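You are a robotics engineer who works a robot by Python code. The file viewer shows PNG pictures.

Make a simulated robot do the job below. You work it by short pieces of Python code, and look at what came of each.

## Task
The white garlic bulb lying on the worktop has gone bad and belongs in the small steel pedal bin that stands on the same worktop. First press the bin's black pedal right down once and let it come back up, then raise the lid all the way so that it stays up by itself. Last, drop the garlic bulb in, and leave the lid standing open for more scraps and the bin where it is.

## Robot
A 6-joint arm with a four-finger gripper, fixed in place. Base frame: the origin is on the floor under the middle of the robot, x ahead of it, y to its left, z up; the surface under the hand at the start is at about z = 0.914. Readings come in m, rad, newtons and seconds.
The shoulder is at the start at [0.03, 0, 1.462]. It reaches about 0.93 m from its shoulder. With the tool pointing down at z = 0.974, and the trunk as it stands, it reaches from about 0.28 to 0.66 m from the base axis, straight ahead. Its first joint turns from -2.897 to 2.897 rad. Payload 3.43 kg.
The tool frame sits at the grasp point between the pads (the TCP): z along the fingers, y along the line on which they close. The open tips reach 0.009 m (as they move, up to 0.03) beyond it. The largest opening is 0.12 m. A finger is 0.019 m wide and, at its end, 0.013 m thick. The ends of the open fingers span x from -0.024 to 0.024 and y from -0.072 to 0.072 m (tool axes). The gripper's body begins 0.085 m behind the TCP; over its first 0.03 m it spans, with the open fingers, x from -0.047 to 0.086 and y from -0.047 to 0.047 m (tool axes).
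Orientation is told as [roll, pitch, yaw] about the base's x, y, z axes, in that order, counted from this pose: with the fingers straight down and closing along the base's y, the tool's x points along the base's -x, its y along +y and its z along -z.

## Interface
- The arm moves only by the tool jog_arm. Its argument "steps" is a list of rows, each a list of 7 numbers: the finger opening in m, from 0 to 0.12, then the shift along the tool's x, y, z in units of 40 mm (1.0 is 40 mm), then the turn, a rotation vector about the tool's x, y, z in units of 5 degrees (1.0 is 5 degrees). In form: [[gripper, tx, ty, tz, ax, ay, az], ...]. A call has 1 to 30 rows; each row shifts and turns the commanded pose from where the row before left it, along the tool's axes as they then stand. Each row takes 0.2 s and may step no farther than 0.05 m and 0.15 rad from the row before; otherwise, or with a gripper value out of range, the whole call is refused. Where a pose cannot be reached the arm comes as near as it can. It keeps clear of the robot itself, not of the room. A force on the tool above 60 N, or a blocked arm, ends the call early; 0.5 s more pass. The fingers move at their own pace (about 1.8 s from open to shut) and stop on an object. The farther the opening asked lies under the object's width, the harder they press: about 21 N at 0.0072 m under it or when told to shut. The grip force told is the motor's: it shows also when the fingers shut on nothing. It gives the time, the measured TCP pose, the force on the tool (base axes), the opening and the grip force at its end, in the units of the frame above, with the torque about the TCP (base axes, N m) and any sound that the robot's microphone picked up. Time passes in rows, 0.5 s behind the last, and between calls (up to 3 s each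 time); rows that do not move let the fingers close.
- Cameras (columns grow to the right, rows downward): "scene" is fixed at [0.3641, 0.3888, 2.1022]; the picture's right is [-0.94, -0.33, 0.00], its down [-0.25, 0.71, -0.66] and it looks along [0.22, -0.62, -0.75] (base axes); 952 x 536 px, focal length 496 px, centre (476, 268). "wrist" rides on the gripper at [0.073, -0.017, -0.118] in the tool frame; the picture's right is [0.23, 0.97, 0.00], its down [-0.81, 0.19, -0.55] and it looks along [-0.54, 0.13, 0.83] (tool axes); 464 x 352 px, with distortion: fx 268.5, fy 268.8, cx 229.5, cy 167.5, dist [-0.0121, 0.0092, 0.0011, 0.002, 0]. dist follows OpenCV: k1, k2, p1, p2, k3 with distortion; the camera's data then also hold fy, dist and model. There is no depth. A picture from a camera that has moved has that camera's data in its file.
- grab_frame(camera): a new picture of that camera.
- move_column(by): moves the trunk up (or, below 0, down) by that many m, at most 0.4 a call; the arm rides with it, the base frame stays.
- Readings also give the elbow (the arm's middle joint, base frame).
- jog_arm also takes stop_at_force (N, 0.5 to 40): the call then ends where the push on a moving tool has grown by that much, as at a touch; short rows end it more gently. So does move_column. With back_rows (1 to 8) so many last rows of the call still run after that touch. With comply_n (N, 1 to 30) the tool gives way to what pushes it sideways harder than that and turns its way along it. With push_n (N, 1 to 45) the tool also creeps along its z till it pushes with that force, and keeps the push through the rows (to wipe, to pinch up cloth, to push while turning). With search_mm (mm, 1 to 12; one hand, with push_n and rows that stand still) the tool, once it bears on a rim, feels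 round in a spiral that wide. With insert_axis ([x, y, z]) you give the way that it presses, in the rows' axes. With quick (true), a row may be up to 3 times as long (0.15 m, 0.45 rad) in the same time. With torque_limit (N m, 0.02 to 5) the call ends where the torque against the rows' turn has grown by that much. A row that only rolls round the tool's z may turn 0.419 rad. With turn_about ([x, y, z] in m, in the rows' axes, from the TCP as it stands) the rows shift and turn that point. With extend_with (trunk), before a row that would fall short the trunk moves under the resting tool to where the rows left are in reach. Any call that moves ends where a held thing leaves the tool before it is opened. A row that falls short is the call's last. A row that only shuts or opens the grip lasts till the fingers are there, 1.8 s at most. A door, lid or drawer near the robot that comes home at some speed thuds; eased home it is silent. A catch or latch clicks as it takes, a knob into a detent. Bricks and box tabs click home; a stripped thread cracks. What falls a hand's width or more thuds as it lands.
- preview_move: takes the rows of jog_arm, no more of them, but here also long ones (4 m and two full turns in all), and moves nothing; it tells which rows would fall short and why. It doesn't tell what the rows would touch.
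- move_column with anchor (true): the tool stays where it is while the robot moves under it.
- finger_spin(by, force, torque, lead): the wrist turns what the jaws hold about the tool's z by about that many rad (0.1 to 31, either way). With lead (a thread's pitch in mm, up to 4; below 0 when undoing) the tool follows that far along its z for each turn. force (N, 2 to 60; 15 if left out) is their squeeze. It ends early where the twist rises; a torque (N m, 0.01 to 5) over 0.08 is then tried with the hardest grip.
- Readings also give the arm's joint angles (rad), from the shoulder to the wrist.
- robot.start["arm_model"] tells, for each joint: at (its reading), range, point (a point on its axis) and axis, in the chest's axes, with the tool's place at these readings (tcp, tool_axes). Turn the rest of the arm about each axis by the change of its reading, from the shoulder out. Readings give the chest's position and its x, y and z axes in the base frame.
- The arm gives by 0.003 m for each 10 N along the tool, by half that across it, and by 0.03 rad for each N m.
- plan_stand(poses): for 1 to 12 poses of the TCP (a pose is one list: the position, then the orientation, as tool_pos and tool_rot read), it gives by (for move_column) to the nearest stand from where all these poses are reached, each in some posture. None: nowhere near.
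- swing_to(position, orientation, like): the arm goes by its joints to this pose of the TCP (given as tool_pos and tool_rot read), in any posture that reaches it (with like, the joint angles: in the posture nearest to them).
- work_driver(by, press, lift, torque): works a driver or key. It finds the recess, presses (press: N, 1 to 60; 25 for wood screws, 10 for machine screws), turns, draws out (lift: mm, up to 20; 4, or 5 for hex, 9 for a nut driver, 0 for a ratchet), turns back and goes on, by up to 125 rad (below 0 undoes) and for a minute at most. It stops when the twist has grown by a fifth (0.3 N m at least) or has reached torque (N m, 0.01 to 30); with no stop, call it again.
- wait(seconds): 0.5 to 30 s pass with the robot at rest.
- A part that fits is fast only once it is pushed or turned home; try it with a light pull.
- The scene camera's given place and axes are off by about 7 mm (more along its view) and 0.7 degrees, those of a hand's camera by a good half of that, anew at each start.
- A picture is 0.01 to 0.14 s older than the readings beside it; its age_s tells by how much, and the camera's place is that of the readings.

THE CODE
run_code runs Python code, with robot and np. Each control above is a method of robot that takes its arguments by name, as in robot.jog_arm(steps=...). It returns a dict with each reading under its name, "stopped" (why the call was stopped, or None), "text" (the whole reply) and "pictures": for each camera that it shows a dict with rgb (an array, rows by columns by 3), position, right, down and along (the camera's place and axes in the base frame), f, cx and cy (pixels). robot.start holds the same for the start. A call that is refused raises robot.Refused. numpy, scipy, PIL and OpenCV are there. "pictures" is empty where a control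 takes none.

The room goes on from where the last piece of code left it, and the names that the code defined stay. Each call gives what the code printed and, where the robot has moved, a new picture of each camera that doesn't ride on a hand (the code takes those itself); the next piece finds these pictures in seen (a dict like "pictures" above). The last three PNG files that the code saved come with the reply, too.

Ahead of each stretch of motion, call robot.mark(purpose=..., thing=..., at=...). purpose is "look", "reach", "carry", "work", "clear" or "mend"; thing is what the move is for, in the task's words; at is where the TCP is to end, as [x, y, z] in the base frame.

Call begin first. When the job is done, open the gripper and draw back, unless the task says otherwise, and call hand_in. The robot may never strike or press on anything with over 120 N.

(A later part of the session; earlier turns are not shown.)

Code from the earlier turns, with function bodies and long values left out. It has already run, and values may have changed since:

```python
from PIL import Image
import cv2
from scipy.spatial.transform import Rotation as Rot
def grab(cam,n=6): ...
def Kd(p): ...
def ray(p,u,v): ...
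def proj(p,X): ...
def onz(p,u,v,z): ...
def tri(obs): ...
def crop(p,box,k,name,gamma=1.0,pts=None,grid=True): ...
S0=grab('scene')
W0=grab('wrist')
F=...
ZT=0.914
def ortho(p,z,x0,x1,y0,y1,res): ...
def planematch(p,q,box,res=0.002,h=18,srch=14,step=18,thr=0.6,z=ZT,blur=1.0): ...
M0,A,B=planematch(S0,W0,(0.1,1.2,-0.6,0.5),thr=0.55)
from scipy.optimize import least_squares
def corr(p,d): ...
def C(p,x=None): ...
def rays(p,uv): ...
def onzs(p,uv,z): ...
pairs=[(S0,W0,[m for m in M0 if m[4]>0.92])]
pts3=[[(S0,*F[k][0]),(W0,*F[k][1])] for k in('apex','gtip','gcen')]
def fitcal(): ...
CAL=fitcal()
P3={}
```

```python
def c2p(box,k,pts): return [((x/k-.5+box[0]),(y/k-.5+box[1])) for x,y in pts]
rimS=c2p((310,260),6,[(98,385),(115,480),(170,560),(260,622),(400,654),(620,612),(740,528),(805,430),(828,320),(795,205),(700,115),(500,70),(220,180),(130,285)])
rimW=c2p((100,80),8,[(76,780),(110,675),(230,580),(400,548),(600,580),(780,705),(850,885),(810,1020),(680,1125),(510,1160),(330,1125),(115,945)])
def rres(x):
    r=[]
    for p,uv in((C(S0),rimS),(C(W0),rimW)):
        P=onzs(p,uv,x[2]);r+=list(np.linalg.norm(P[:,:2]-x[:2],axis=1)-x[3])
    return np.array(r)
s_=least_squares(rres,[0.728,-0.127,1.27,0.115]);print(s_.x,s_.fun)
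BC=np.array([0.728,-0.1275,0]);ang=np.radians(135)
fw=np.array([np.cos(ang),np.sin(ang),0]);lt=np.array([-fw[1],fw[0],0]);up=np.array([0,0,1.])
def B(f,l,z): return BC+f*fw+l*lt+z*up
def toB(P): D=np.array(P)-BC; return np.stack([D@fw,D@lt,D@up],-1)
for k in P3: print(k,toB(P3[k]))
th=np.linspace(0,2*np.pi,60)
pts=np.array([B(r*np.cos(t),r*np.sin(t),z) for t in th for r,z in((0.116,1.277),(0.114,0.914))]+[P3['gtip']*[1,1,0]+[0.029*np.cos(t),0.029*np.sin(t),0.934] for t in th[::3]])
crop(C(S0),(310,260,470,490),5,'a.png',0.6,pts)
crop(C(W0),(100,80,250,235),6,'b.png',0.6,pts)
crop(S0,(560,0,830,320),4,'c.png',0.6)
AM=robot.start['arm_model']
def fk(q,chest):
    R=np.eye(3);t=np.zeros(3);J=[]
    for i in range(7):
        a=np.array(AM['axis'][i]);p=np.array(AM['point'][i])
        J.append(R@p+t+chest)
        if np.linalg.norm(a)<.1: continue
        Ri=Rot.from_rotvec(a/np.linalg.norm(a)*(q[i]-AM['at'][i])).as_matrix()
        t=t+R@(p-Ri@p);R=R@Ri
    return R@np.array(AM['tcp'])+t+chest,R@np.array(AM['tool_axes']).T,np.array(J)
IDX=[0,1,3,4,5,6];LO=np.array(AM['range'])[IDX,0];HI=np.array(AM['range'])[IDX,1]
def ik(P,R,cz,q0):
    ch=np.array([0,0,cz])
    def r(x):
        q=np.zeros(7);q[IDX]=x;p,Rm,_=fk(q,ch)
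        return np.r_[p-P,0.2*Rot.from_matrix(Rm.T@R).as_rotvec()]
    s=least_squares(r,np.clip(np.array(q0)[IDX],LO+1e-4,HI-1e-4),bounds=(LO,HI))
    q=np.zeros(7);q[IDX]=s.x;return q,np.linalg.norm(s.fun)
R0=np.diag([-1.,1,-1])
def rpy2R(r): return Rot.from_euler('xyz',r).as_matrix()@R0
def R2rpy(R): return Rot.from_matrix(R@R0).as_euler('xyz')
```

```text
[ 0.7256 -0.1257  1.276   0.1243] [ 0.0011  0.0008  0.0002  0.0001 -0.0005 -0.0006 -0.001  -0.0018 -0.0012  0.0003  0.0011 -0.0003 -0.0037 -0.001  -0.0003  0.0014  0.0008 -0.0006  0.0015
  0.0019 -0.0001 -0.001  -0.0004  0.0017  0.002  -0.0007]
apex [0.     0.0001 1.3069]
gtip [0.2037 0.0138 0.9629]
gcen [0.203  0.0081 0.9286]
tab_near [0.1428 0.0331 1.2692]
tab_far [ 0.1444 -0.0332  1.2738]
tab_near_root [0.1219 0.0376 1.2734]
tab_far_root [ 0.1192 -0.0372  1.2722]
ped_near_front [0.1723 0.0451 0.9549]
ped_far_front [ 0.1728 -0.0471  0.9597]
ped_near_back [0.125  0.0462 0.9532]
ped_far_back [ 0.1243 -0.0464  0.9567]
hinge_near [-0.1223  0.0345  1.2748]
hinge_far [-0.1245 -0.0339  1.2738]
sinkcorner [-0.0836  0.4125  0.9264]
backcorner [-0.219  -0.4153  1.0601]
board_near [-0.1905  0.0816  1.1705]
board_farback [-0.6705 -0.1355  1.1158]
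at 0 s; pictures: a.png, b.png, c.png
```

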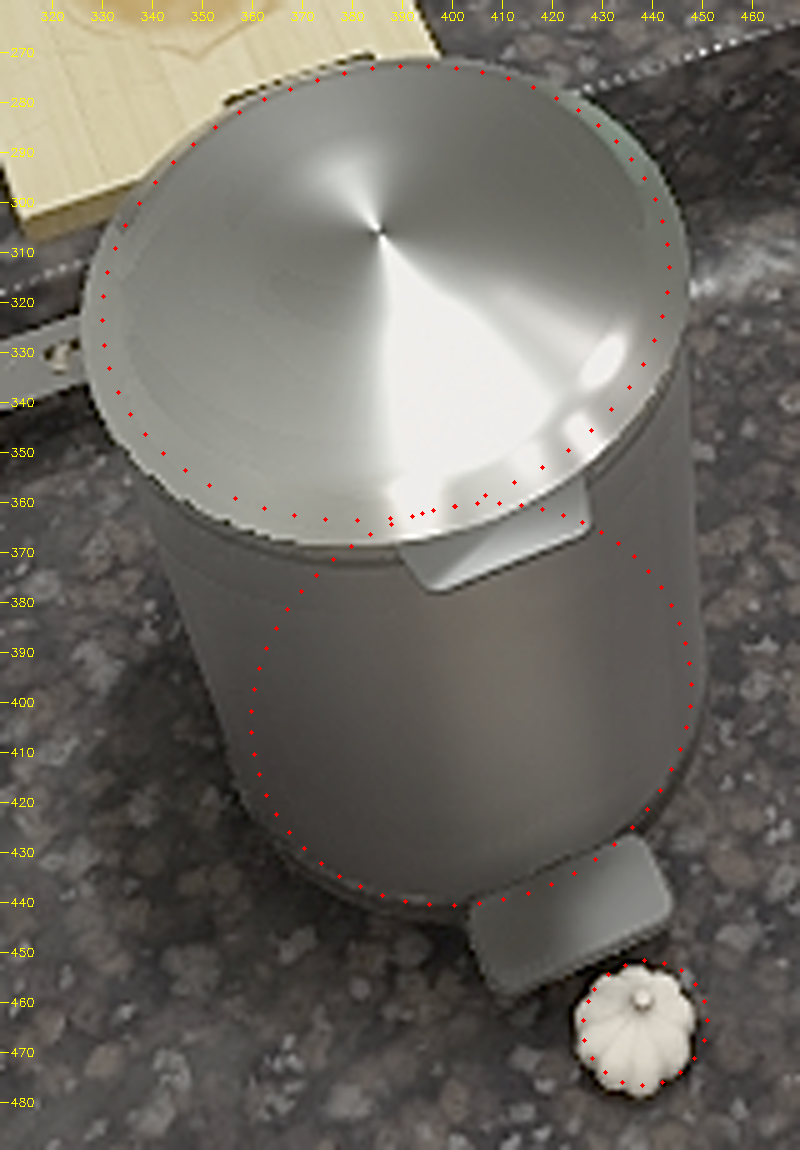

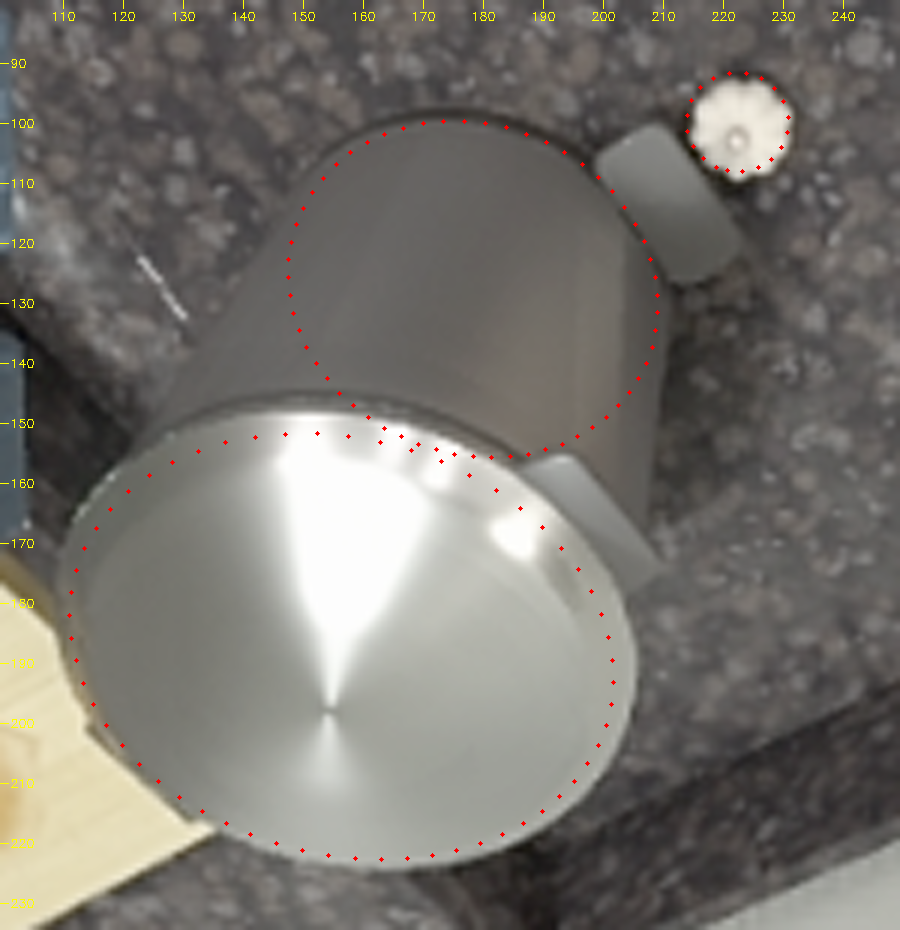

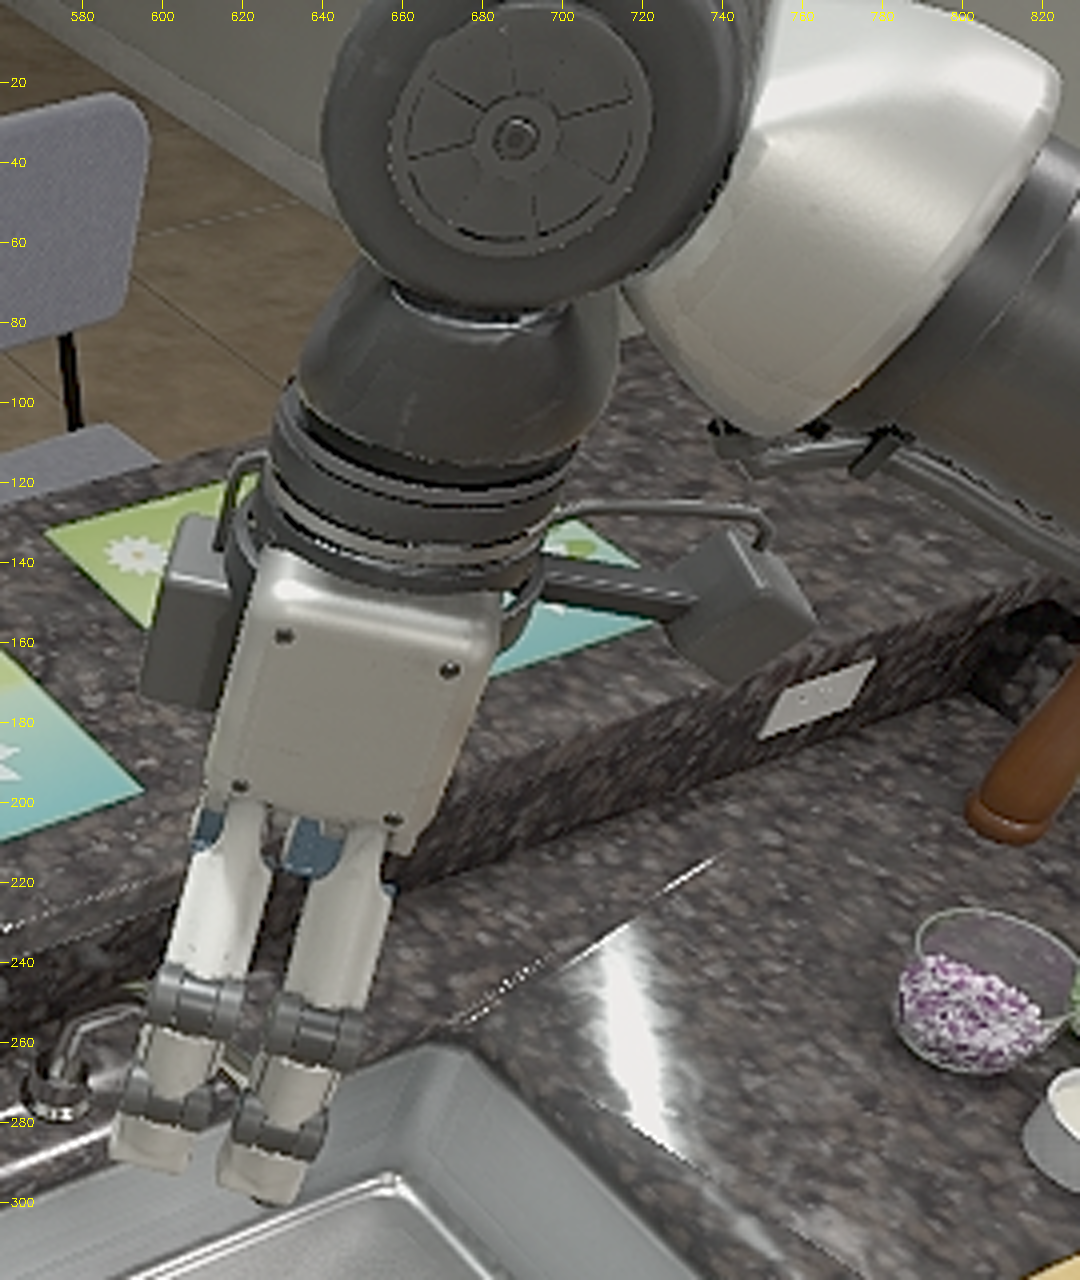

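```python
from scipy.spatial.transform import Slerp
from scipy.interpolate import CubicSpline
BC=np.array([0.727,-0.1267,0])
def Rside(th):  # closing axis in the bin's mid-plane, camera to the robot's side; th=0 down, 90 level at the bin
    t=np.radians(th);z=-np.sin(t)*fw-np.cos(t)*up;x=lt;return np.stack([x,np.cross(z,x),z],1)
def Rfront(th): # closing axis along the pedal's edge, camera away from the bin
    t=np.radians(th);z=-np.sin(t)*fw-np.cos(t)*up;y=-lt;return np.stack([np.cross(y,z),y,z],1)
last=dict(robot.start)
def pose(): return np.array(last['tool_pos']),rpy2R(last['tool_rot'])
def torows(P0,R0_,poses,g):
    rows=[];g=np.broadcast_to(g,len(poses))
    for (P,R),gi in zip(poses,g):
        d=R0_.T@(P-P0);a=Rot.from_matrix(R0_.T@R).as_rotvec()
        rows.append([float(gi),*(d/0.04).tolist(),*(np.degrees(a)/5).tolist()]);P0,R0_=P,R
    return rows
def ease(n,r=0.25):
    t=(np.arange(n)+.5)/n;v=np.minimum(1,np.minimum(t,1-t)/r);return np.cumsum(v)/v.sum()
def line(P0,Ra,P1,Rb,n,r=0.25):
    sl=Slerp([0,1],Rot.from_matrix([Ra,Rb]));return [(P0+(P1-P0)*s,sl(min(s,1)).as_matrix()) for s in ease(n,r)]
def jog(rows,**k):
    global last
    last=robot.jog_arm(steps=rows,**k);print(last['text']);print('stopped',last['stopped'],'| in bin axes',toB(last['tool_pos']));return last
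q=robot.start['joint angles']
tests=[('hover',B(0.165,0,1.02),Rside(22)),('press',B(0.148,0,0.93),Rside(22)),('mid',B(0.2,0,1.1),Rside(55)),('hook',B(0.13,0,1.25),Rside(90))]
for a in (30,60,90,110):
    t=np.radians(a);tests.append((f'lid{a}',B(-0.123+0.25*np.cos(t),0,1.27+0.25*np.sin(t)-0.013),Rside(90)))
tests+=[('above',B(0.22,0.01,1.1),Rfront(10)),('garlic',B(0.203,0.01,0.92),Rfront(10)),('up',B(0.2,0.01,1.35),Rfront(20)),('drop',B(0.02,0.01,1.24),Rfront(25))]
for n,T,R in tests:
    q,e=ik(T-0.03*R[:,2],R,1.4615,q);_,_,J=fk(q,np.array([0,0,1.4615]));print(n,q,round(e,4),'wrist',toB(J[5]),'elbow',toB(J[3]))
P,R=pose();Rp=Rside(22);Ph=B(0.168,-0.005,1.02)-0.03*Rp[:,2]
rows=torows(P,R,line(P,R,Ph,Rp,22),0.0)
print(robot.preview_move(steps=rows)['text'])
```

```text
hover [-0.1249  1.1873  0.      1.5275 -1.0376  0.3506  0.3122] 0.0 wrist [0.2692 0.     1.2777] elbow [0.3728 0.1333 1.5595]
press [-0.0991  1.439   0.      1.2866 -1.0726  0.3361  0.3244] 0.0 wrist [0.2522 0.     1.1877] elbow [0.3572 0.1283 1.4713]
mid [-0.4189  1.1446  0.      1.818  -1.8102  0.9062  1.358 ] 0.0 wrist [0.4277 0.     1.2594] elbow [0.4616 0.0883 1.574 ]
hook [-0.377   1.1762  0.      1.7734 -1.9725  1.4948  1.3942] 0.0 wrist [0.408 0.    1.25 ] elbow [0.4472 0.0906 1.5633]
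lid30 [-0.3033  0.8526  0.      1.8778 -2.018   1.3843  1.2021] 0.0 wrist [0.3715 0.     1.382 ] elbow [0.4477 0.1457 1.6663]
lid60 [-0.1417  0.7363  0.      1.7029 -2.0909  1.1726  0.9756] 0.0 wrist [0.28   0.     1.4735] elbow [0.4235 0.1913 1.6986]
lid90 [ 0.0293  0.8799  0.      1.2829 -2.1051  0.9226  0.7752] 0.0 wrist [0.155 0.    1.507] elbow [0.367  0.2001 1.6583]
lid110 [ 0.1193  1.1306  0.      0.8207 -2.0123  0.7525  0.5744] 0.0 wrist [0.0695 0.     1.4919] elbow [0.3185 0.1958 1.5787]
above [-0.1113  0.9463  0.      1.6734 -0.3293  0.4329  1.1901] 0.0 wrist [0.2683 0.01   1.3738] elbow [0.3899 0.1622 1.6382]
garlic [-0.0855  1.4113  0.      1.3377 -0.4521  0.3089  1.2966] 0.0 wrist [0.2513 0.01   1.1938] elbow [0.3538 0.1317 1.4811]
up [-0.1544  0.4727  0.      1.6794 -0.3887  0.8166  1.1832] 0.0 wrist [0.2951 0.01   1.6112] elbow [0.468  0.2466 1.7595]
drop [ 0.0616  0.9203  0.      1.2523 -0.458   0.6855  1.0399] 0.0 wrist [0.1375 0.01   1.492 ] elbow [0.3548 0.202  1.6462]
every row is in reach
at 0 s; pictures: scene
```

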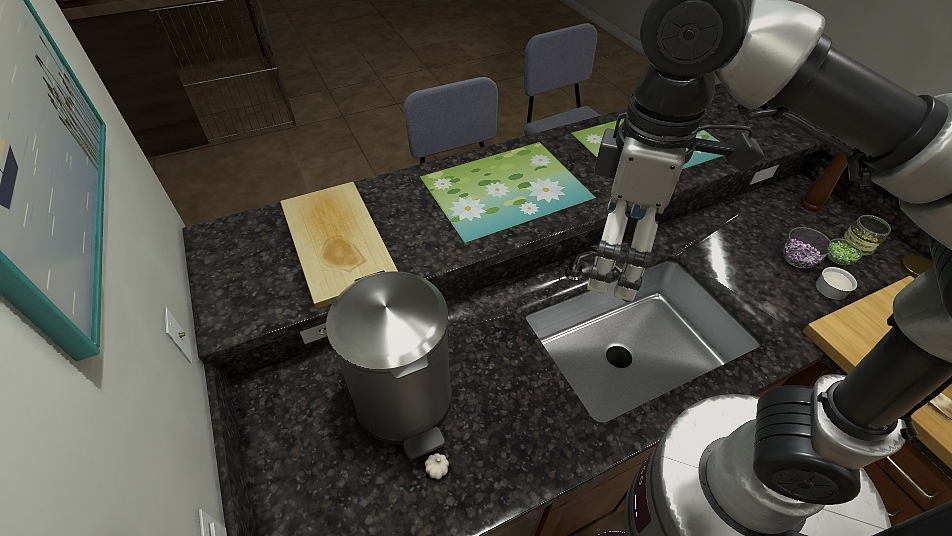

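```python
P,R=pose();Rp=Rside(22);Ph=B(0.160,-0.005,1.005)-0.03*Rp[:,2]
robot.mark(purpose='reach',thing="the bin's black pedal",at=Ph.tolist())
jog(torows(P,R,line(P,R,Ph,Rp,22),0.0))
print(Ph,R2rpy(Rp))
S1=grab('scene');W1=grab('wrist')
crop(W1,(0,0,464,352),3,'b.png',0.6)
crop(S1,(300,240,620,536),4,'a.png',0.6)
```

```text
clock: 4.8
tool_pos: [0.6071, -0.0033, 1.0323]
tool_rot: [-0.381, 0.003, 0.784]
ft_force: [-0.5, -0.6, 0.1]
wrist_torque: [0.02, 0.02, 0.02]
gripper_width: 0.0
grip_force: 16.9
joint angles: [-0.124, 1.236, 0.0, 1.471, -1.005, 0.358, 0.279]
elbow: [0.3702, 0.0459, 1.543]
joints allow a turn about the tool's z of: [2.618, -3.316]
trunk travel left (down, up): [-0.373, 0.067]
chest position: [-0.0003, -0.0003, 1.4615]
chest axes: [[1.0, 0.0, 0.0], [0.0, 1.0, 0.0], [0.0, 0.0, 1.0]]
stopped None | in bin axes [ 0.172  -0.0025  1.0323]
[ 0.6095 -0.0021  1.0328] [-0.384   0.      0.7854]
at 5 s; pictures: scene, b.png, a.png
```

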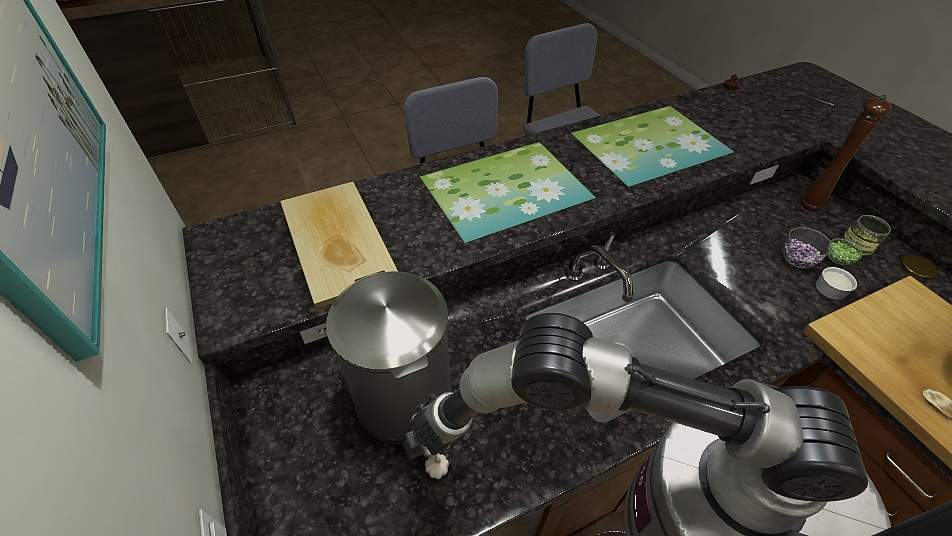

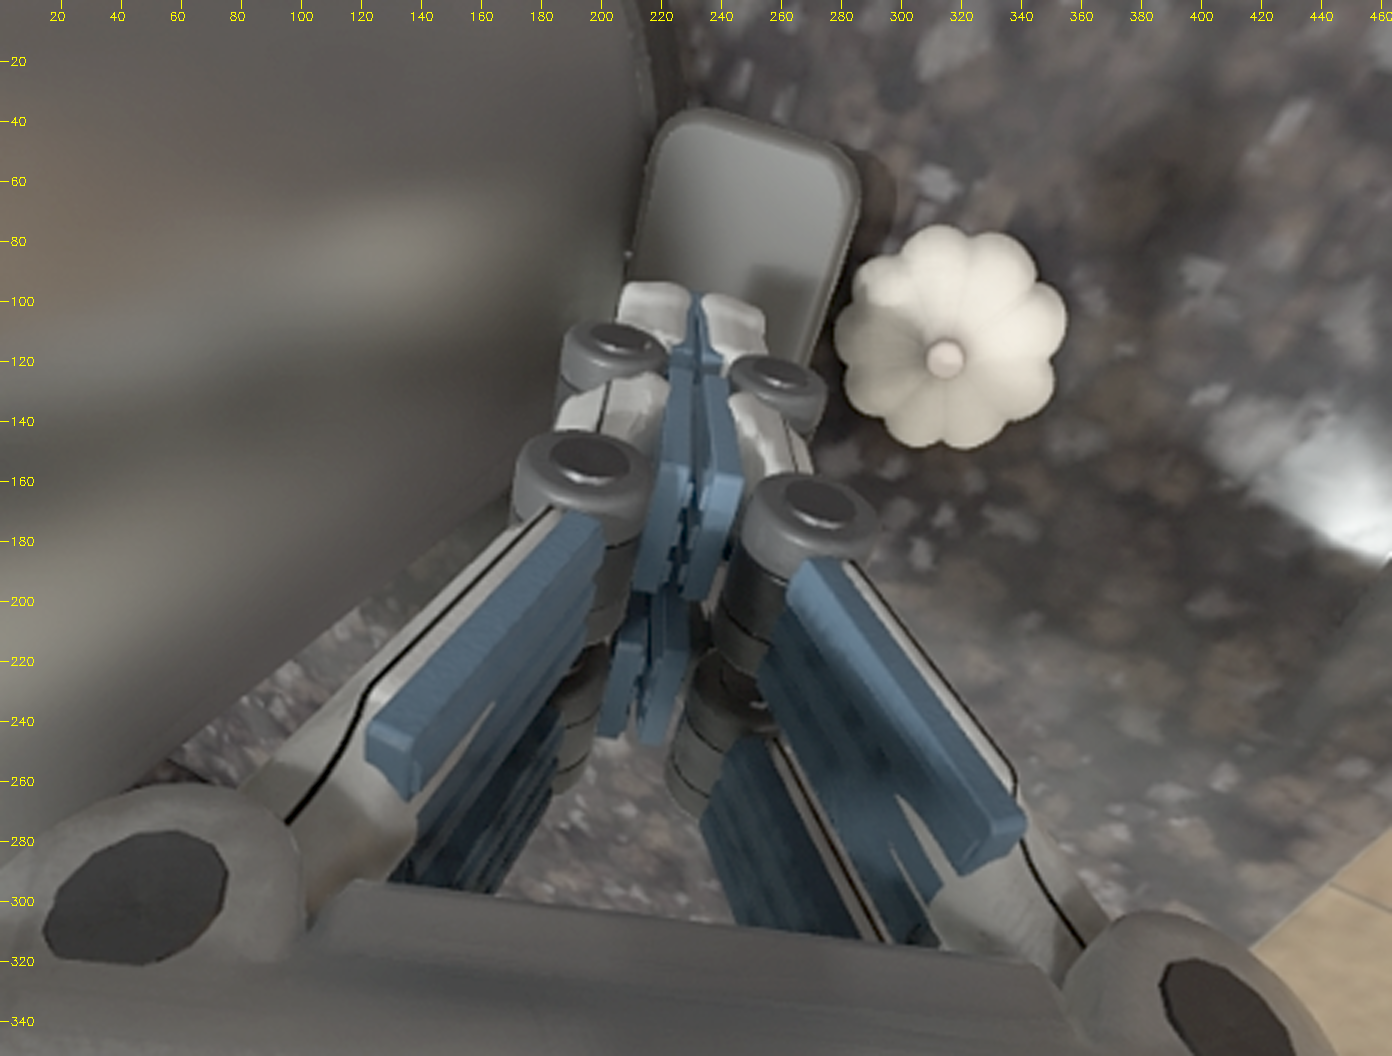

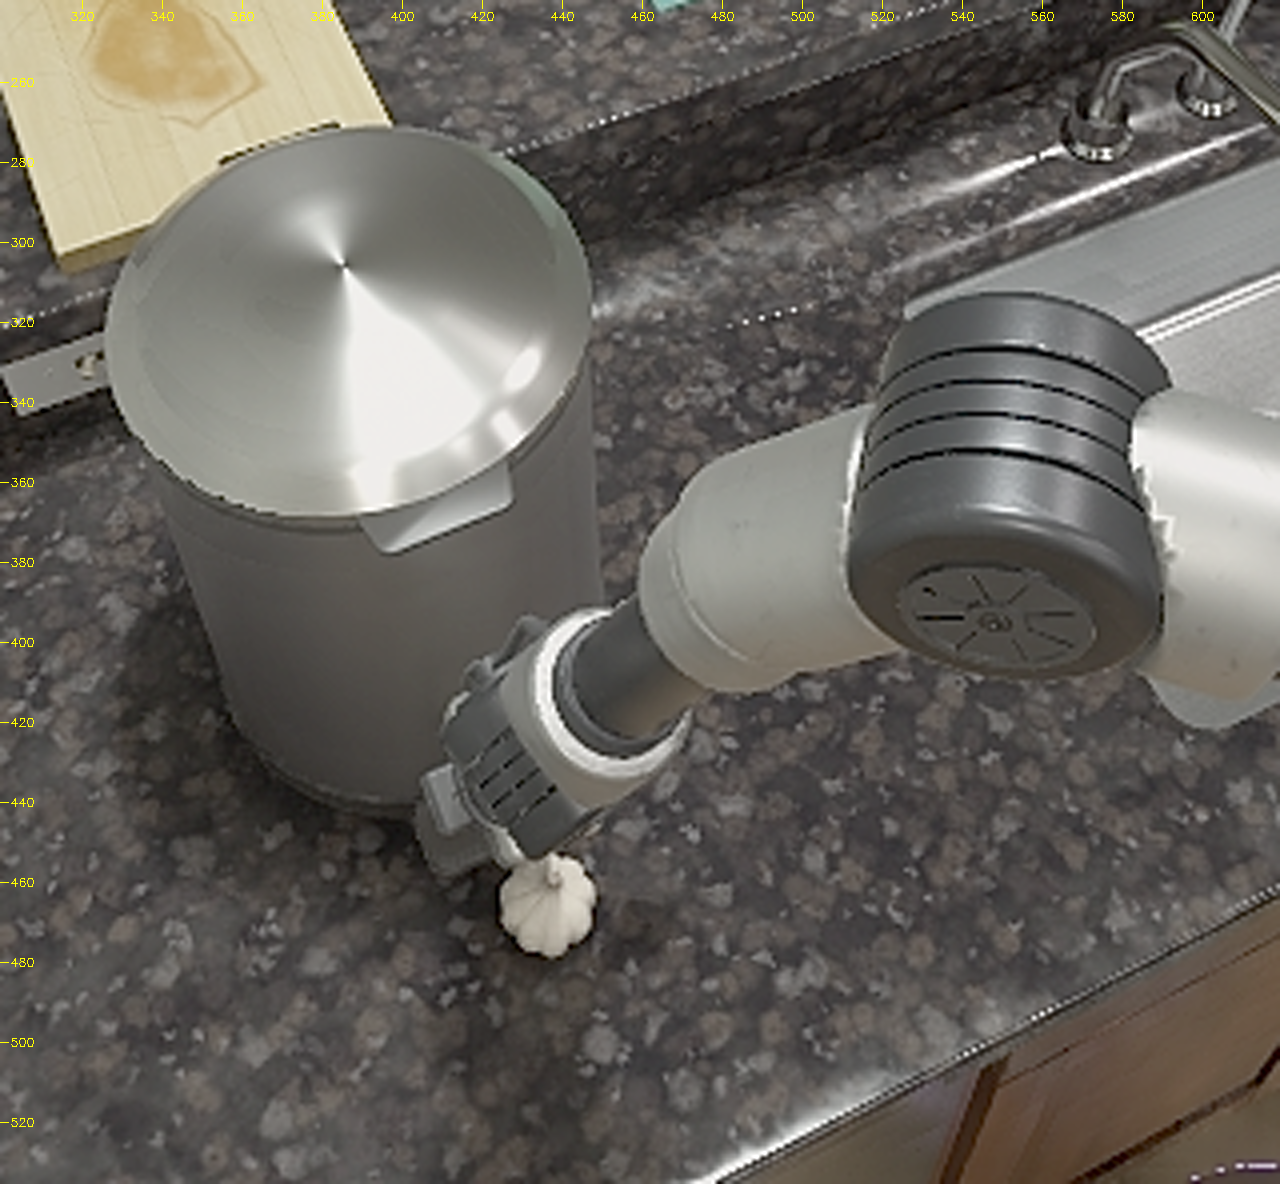

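```python
M1,A,Bm=planematch(C(S0),C(W1),(0.4,0.9,-0.1,0.3),res=0.0015,h=16,srch=10,step=12,thr=0.75,blur=1.5)
for m in M1: print(m[2],m[3],round(m[4],2))
M1=[m for m in M1 if m[4]>0.85 and np.linalg.norm(m[2][:2]-[0.58,0.01])>0.07 and toB(m[2])[0]>0.13 and not(toB(m[2])[0]<0.2 and toB(m[2])[1]>-0.09)]
print(len(M1))
pairs=pairs[:1]+[(S0,W1,M1)]
pts3[1]=pts3[1][:2]+[(W1,314.6,119.3)]
CAL=fitcal()
for k,(a,b) in F.items():
    P3[k],e=tri([(C(S0),*a),(C(W0),*b)]);print(k,P3[k],toB(P3[k]),e)
w=C(W1)
print('gtip',tri([(C(p),u,v) for p,u,v in pts3[1]]))
print('gcen',tri([(C(S0),*F['gcen'][0]),(C(W0),*F['gcen'][1]),(w,316.3,111.8)]))
for n,uv in dict(back1=(216,50),back2=(209,90),front1=(286,66),front2=(271,118),far1=(238,36),far2=(272,46)).items():
    print(n,toB(onz(w,*uv,0.955)))
for uv in [(278,112),(355,106),(314,74.5),(321,149)]: print(toB(onz(w,*uv,0.932)))
# finger shape in the tool frame (near side x=0.024)
P,R=pose()
def ontool(p,u,v,x=0.024):
    o,r=ray(p,u,v);o=R.T@(o-P);r=R.T@r;return o+r*(x-o[0])/r[0]
for n,uv in dict(tipL=(207,94),tipR=(254,103),tipM=(231.5,97),k1L=(187,112),k1R=(274.5,129),k2L=(172,153),k2R=(291,171)).items(): print(n,ontool(w,*uv))
```

```text
[ 0.619 -0.061  0.914] [0.0103 0.0119 0.    ] 0.8
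[0.529 0.047 0.914] [0.0017 0.0057 0.    ] 0.77
[0.547 0.083 0.914] [0.0015 0.006  0.    ] 0.81
[0.565 0.083 0.914] [0.0027 0.0061 0.    ] 0.92
[0.583 0.083 0.914] [0.0029 0.0061 0.    ] 0.95
[0.601 0.083 0.914] [0.0032 0.006  0.    ] 0.9
[0.565 0.101 0.914] [0.0023 0.0065 0.    ] 0.94
[0.583 0.101 0.914] [0.0028 0.0065 0.    ] 0.91
[0.601 0.101 0.914] [0.0031 0.0064 0.    ] 0.84
[0.565 0.119 0.914] [0.0021 0.0068 0.    ] 0.91
[0.583 0.119 0.914] [0.0026 0.0066 0.    ] 0.87
[0.601 0.119 0.914] [0.0025 0.0068 0.    ] 0.81
[0.781 0.137 0.914] [0.0077 0.0088 0.    ] 0.76
[0.781 0.155 0.914] [0.0073 0.0082 0.    ] 0.8
[0.799 0.155 0.914] [0.0076 0.0083 0.    ] 0.84
[0.781 0.173 0.914] [0.0074 0.0085 0.    ] 0.79
[0.799 0.173 0.914] [0.0075 0.0086 0.    ] 0.97
[0.817 0.173 0.914] [0.0079 0.009  0.    ] 0.86
[0.799 0.191 0.914] [0.0076 0.0094 0.    ] 0.96
[0.817 0.191 0.914] [0.008  0.0093 0.    ] 0.94
[0.835 0.191 0.914] [0.008  0.0092 0.    ] 0.83
11
cal [ 0.0022  0.006  -0.0081  0.0076  0.0057 -0.0124  0.0023  0.0024  0.0063  0.0004  0.0064  0.0012  0.0015] rms 0.348114705128958 sd [0.0026 0.0026 0.0018 0.0017 0.0028 0.0025 0.0016 0.0012 0.0022 0.0012 0.002  0.0032 0.0019]
apex [ 0.729  -0.1196  1.3059] [ 0.0036 -0.0064  1.3059] [0.0003, 0.0003]
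gtip [0.5745 0.0141 0.964 ] [0.2074 0.0083 0.964 ] [0.0, 0.0]
gcen [0.5789 0.0177 0.9298] [0.2068 0.0026 0.9298] [0.0007, 0.0007]
tab_near [ 0.6046 -0.0429  1.2686] [0.1459 0.0273 1.2686] [0.0, 0.0]
tab_far [0.6499 0.0053 1.2732] [ 0.1479 -0.0388  1.2732] [0.0011, 0.0011]
tab_near_root [ 0.6162 -0.0607  1.2728] [0.125  0.0316 1.2728] [0.0001, 0.0001]
tab_far_root [ 0.6705 -0.0095  1.2717] [ 0.1228 -0.0429  1.2717] [0.0001, 0.0001]
ped_near_front [ 0.5747 -0.0301  0.9559] [0.1759 0.0394 0.9559] [0.0011, 0.0011]
ped_far_front [0.639  0.0356 0.9607] [ 0.1769 -0.0525  0.9607] [0.0018, 0.0018]
ped_near_back [ 0.6074 -0.064   0.9541] [0.1289 0.0402 0.9541] [0.0023, 0.0023]
ped_far_back [0.6728 0.0011 0.9576] [ 0.1287 -0.0521  0.9576] [0.0008, 0.0008]
hinge_near [ 0.7915 -0.2297  1.2737] [-0.1184  0.0272  1.2737] [0.0006, 0.0006]
hinge_far [ 0.8409 -0.1827  1.2728] [-0.1202 -0.0409  1.2728] [0.0002, 0.0002]
sinkcorner [ 0.4984 -0.4691  0.9278] [-0.0805  0.4038  0.9278] [0.0026, 0.0026]
backcorner [1.1745 0.0218 1.0605] [-0.2114 -0.4214  1.0605] [0.0074, 0.0074]
board_near [ 0.8065 -0.3106  1.1698] [-0.1863  0.0738  1.1698] [0.007, 0.007]
board_farback [ 1.2982 -0.4926  1.115 ] [-0.6626 -0.1452  1.115 ] [0.0013, 0.0013]
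gtip (array([0.5745, 0.014 , 0.9638]), [0.0, 0.0001, 0.0001])
gcen (array([0.5786, 0.0175, 0.9294]), [0.0004, 0.001, 0.0008])
back1 [0.1259 0.0284 0.955 ]
back2 [ 0.1267 -0.0007  0.955 ]
front1 [0.1767 0.0327 0.955 ]
front2 [ 0.1786 -0.0044  0.955 ]
far1 [0.1395 0.0413 0.955 ]
far2 [0.1638 0.0417 0.955 ]
[ 0.1796 -0.006   0.932 ]
[0.2307 0.0178 0.932 ]
[0.1951 0.0294 0.932 ]
[ 0.2224 -0.0225  0.932 ]
tipL [ 0.024  -0.0142  0.0121]
tipR [0.024  0.0095 0.0148]
tipM [ 0.024 -0.002  0.016]
k1L [ 0.024  -0.0205 -0.0142]
k1R [ 0.024   0.0162 -0.012 ]
k2L [ 0.024  -0.0209 -0.0463]
k2R [ 0.024   0.0171 -0.043 ]
at 5 s; pictures: none, as the robot has not moved
```

```python
def toolcam(p,P,R):
    q=dict(p);q['position']=R.T@(p['position']-P)
    for k in('right','down','along'): q[k]=R.T@p[k]
    return q
P1,R1=pose()
for p,P_,R_ in((W0,np.array(robot.start['tool_pos']),R0),(W1,P1,R1)):
    t=toolcam(p,P_,R_);print(t['position'],t['right'],t['down'],t['along'])
T0=toolcam(W0,np.array(robot.start['tool_pos']),R0);T0['position']=np.array([0.073,-0.017,-0.118])
T1=dict(T0);T1['rgb']=W1['rgb']
op=np.array([[x,y,0.009] for y in(-0.0598,0.0598) for x in(0.024,0.005,-0.005,-0.024)])
cl=np.array([[x,0,z] for x in(0.024,-0.024) for z in np.arange(-0.04,0.031,0.01)]+[[0.024,y,0.03] for y in(-0.013,0.013)])
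print(proj(T0,op),proj(C(T0),op))
crop(T0,(40,60,400,260),4,'a.png',0.6,op)
crop(T1,(160,80,310,260),7,'b.png',0.6,cl)
```

```text
[ 0.0732 -0.0185 -0.1166] [ 0.2292  0.9734 -0.0005] [-0.8105  0.1906 -0.5539] [-0.539   0.1274  0.8326]
[ 0.0718 -0.0176 -0.1186] [0.2306 0.9731 0.0001] [-0.8107  0.1922 -0.553 ] [-0.5382  0.1274  0.8331]
[[117.9732  85.6925]
 [117.7046 121.8399]
 [117.595  138.8015]
 [117.4353 167.7548]
 [349.5931 137.2942]
 [333.8637 166.4968]
 [326.3983 180.3552]
 [313.5254 204.2443]] [[105.0794  76.0799]
 [105.6688 114.784 ]
 [105.9607 132.8454]
 [106.4867 163.5315]
 [348.5066 131.1195]
 [332.1604 161.9344]
 [324.4323 176.5022]
 [311.1512 201.53  ]]
at 5 s; pictures: a.png, b.png
```

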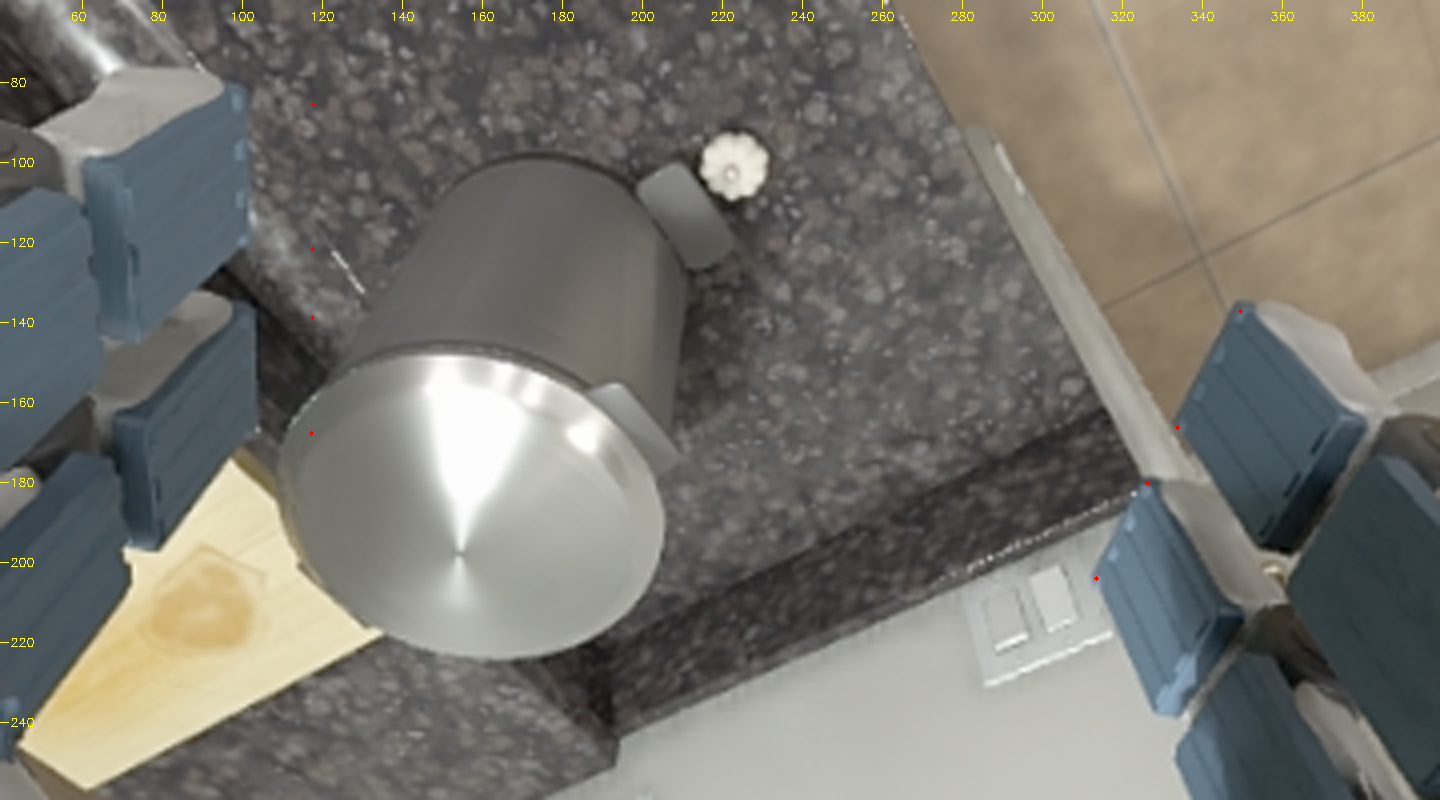

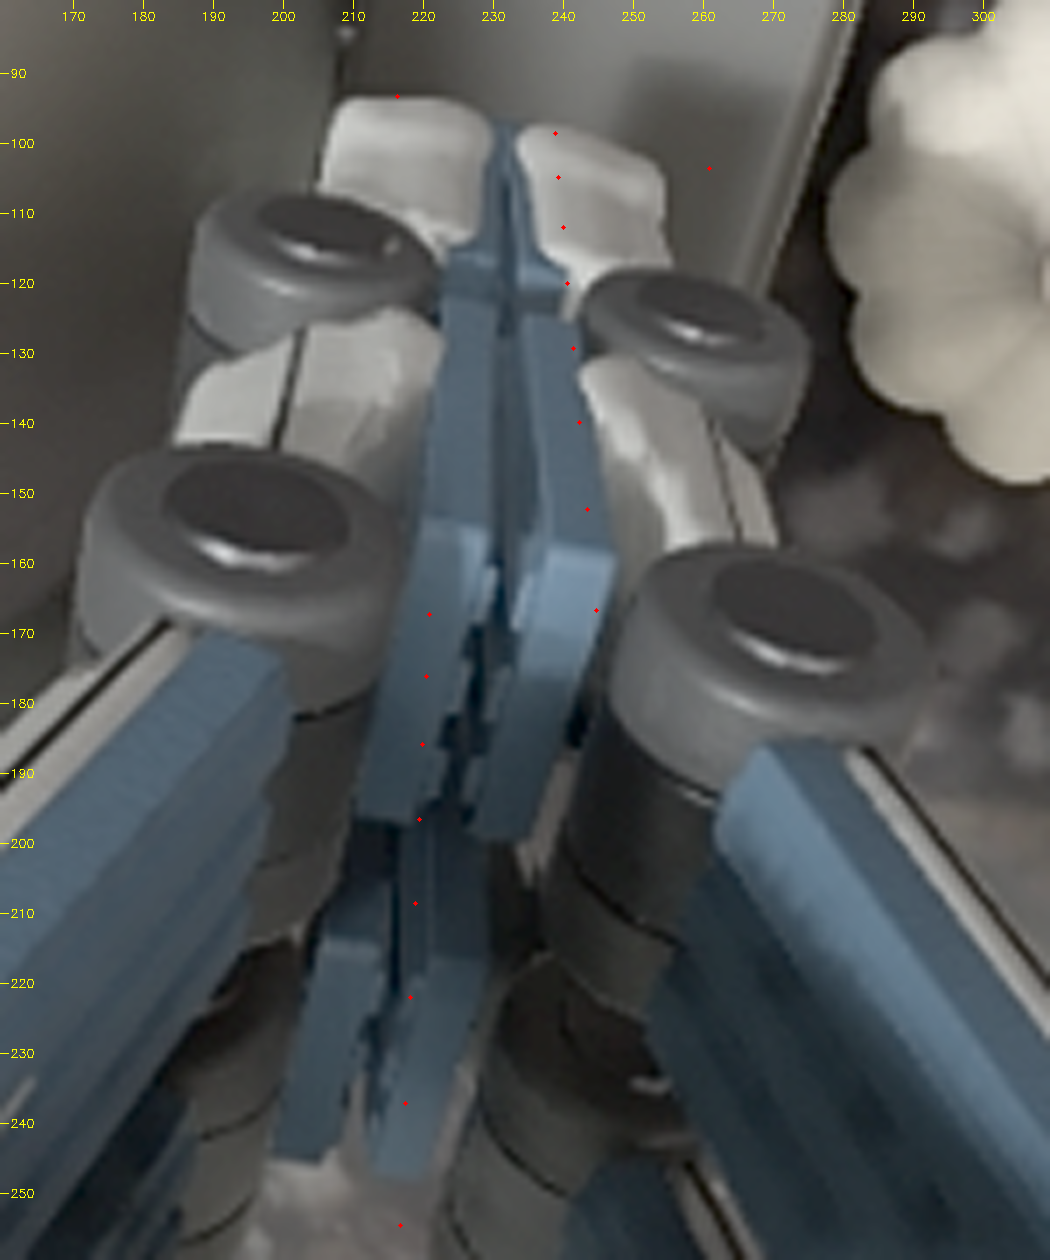

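```python
opuv=np.array([(100.5,81.5),(101.5,120),(102.5,136),(103.5,166),(350,135),(333.8,165),(326,180),(313.5,203.5)])
miduv=[(231.5,97),(232,125),(232.3,156),(223,197),(215.5,215),(210,244)]
WL=[W0,W1]
def C(p,x=None):
    x=CAL if x is None else x
    if 'dist' not in p: return corr(p,x[:6])
    d=x[6:12].copy()
    for i,wv in enumerate(WL):
        if wv is p and len(x)>=19+6*i: d=d+x[13+6*i:19+6*i]
    return corr(p,d)
def fitcal():
    def res(x):
        r=[x[:3]/np.array([.004,.004,.007]),x[3:6]/0.008,x[6:9]/np.array([.003,.003,.005]),x[9:12]/0.005,[x[12]/0.002]]
        r.append((x[13:].reshape(-1,6)/np.array([.001]*3+[.002]*3)).ravel())
        t=C(T0,x);r.append(((proj(t,op)-opuv)/2.0).ravel())
        for uv in miduv:
            o,d=ray(t,*uv)
        o,d=ray(t,*miduv[0]);r.append([(o+d*(0.024-o[0])/d[0])[1]/0.0005])
        o,d=ray(t,*miduv[2]);r.append([(o+d*(0.024-o[0])/d[0])[1]/0.0005])
        for p,q,M in pairs:
            a=onzs(C(p,x),[m[0] for m in M],ZT+x[12]);b=onzs(C(q,x),[m[1] for m in M],ZT+x[12])
            r.append(((a-b)[:,:2]/0.0005).ravel())
        for ob in pts3:
            ob2=[(C(p,x),u,v) for p,u,v in ob]
            X,_=tri(ob2)
            for p,u,v in ob2: r.append((proj(p,X)[0]-[u,v])/0.5)
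        return np.concatenate(r)
    s=least_squares(res,np.zeros(13+6*len(WL)),x_scale=0.005,loss='soft_l1',f_scale=2)
    print('cal',s.x,'rms',np.sqrt(np.mean(s.fun**2)))
    return s.x
CAL=fitcal()
print(proj(C(T0),op)-opuv)
for k,(a,b) in list(F.items())[:13]:
    P3[k],e=tri([(C(S0),*a),(C(W0),*b)]);print(k,P3[k],toB(P3[k]),e)
w=C(W1)
print('gcen',tri([(C(S0),*F['gcen'][0]),(C(W0),*F['gcen'][1]),(w,316.3,111.8)]))
for n,uv in dict(back1=(216,50),back2=(209,90),front1=(286,66),front2=(271,118),far1=(238,36),far2=(272,46)).items():
    print(n,toB(onz(w,*uv,0.955)))
def ontool(u,v,x=0.024):
    o,r=ray(C(T0),u,v);return o+r*(x-o[0])/r[0]
for n,uv in dict(tipL=(207,94),tipR=(254,103),tipM=(231.5,97),k1L=(187,116),k1R=(274.5,131),k2L=(172,156),k2R=(291,174)).items(): print(n,ontool(*uv))
s_=least_squares(rres,[0.728,-0.127,1.27,0.115]);print('rim',s_.x)
```

```text
cal [ 0.0012  0.0078 -0.0053  0.0081  0.0085 -0.0083  0.0036  0.0005  0.0085  0.0007  0.0021  0.0054 -0.0005 -0.0002  0.0002  0.0001 -0.0007  0.0007 -0.0004
 -0.0001 -0.     -0.0003  0.0008 -0.      0.0009] rms 0.3573685962081795
[[ 0.2658 -1.8231]
 [ 0.447  -1.2484]
 [ 0.0143  0.9471]
 [ 0.0069  1.8045]
 [-0.9053 -0.9664]
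 [-1.188   0.2217]
 [-1.1646 -0.0651]
 [-2.0048  1.6656]]
apex [ 0.7278 -0.1212  1.304 ] [ 0.0033 -0.0045  1.304 ] [0.0003, 0.0003]
gtip [0.5745 0.0129 0.962 ] [0.2065 0.0091 0.962 ] [0.0, 0.0]
gcen [0.579  0.0164 0.9278] [0.2059 0.0034 0.9278] [0.0007, 0.0007]
tab_near [ 0.6039 -0.044   1.2666] [0.1455 0.0285 1.2666] [0.0, 0.0]
tab_far [0.6495 0.0039 1.2712] [ 0.1472 -0.0375  1.2712] [0.0011, 0.0011]
tab_near_root [ 0.6155 -0.0618  1.2708] [0.1247 0.0329 1.2708] [0.0001, 0.0001]
tab_far_root [ 0.67   -0.011   1.2697] [ 0.1221 -0.0415  1.2697] [0.0001, 0.0001]
ped_near_front [ 0.5745 -0.0313  0.9539] [0.1753 0.0404 0.9539] [0.0011, 0.0011]
ped_far_front [0.6391 0.034  0.9588] [ 0.1758 -0.0515  0.9588] [0.0018, 0.0018]
ped_near_back [ 0.6071 -0.0653  0.9522] [0.1282 0.0414 0.9522] [0.0023, 0.0023]
ped_far_back [ 0.6727 -0.0006  0.9557] [ 0.1276 -0.0508  0.9557] [0.0008, 0.0008]
hinge_near [ 0.7898 -0.2315  1.2719] [-0.1185  0.0297  1.2719] [0.0006, 0.0006]
hinge_far [ 0.8394 -0.1848  1.2709] [-0.1206 -0.0384  1.2709] [0.0002, 0.0002]
gcen (array([0.5785, 0.0164, 0.9278]), [0.0004, 0.0011, 0.0009])
back1 [0.1266 0.03   0.955 ]
back2 [0.1272 0.0014 0.955 ]
front1 [0.1767 0.034  0.955 ]
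front2 [ 0.1783 -0.0026  0.955 ]
far1 [0.1401 0.0426 0.955 ]
far2 [0.164  0.0429 0.955 ]
tipL [ 0.024  -0.0128  0.021 ]
tipR [0.024  0.0119 0.0233]
tipM [ 0.024  -0.0001  0.0247]
k1L [ 0.024  -0.0189 -0.0102]
k1R [ 0.024   0.0185 -0.0067]
k2L [ 0.024  -0.0194 -0.0414]
k2R [ 0.024   0.0193 -0.0386]
rim [ 0.7255 -0.1193  1.2733  0.1238]
at 5 s; pictures: none, as the robot has not moved
```

```python
BC=np.array([0.727,-0.1205,0]);TIP=0.027
Pc=Ph.copy()
Pa=B(0.147,0,0.968)-TIP*Rp[:,2]
Pb=B(0.147,0,0.942)-TIP*Rp[:,2]
robot.mark(purpose='work',thing="the bin's black pedal",at=Pb.tolist())
ps=[(Pc+(Pa-Pc)*s,Rp) for s in np.linspace(0,1,9)[1:]]+[(Pa+(Pb-Pa)*s,Rp) for s in np.linspace(0,1,10)[1:]]
jog(torows(Pc,Rp,ps,0.0),stop_at_force=18)
print(Pb)
S2=grab('scene');W2=grab('wrist')
crop(W2,(0,0,464,352),2,'b.png',0.6)
crop(S2,(280,130,540,500),3,'a.png',0.6)
```

```text
clock: 8.8
tool_pos: [0.6152, -0.0106, 0.9728]
tool_rot: [-0.386, 0.003, 0.784]
ft_force: [-1.8, -2.8, 12.1]
wrist_torque: [-0.1, -0.02, 0.04]
gripper_width: 0.0
grip_force: 16.6
joint angles: [-0.108, 1.408, 0.0, 1.304, -1.037, 0.353, 0.297]
elbow: [0.3829, 0.04, 1.4833]
joints allow a turn about the tool's z of: [2.618, -3.316]
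trunk travel left (down, up): [-0.373, 0.067]
chest position: [-0.0003, -0.0011, 1.4622]
chest axes: [[1.0, 0.0, 0.001], [0.0, 1.0, 0.0002], [-0.001, -0.0002, 1.0]]
stopped None | in bin axes [0.1568 0.0013 0.9728]
[ 0.6159 -0.0094  0.967 ]
at 9 s; pictures: scene, b.png, a.png
```

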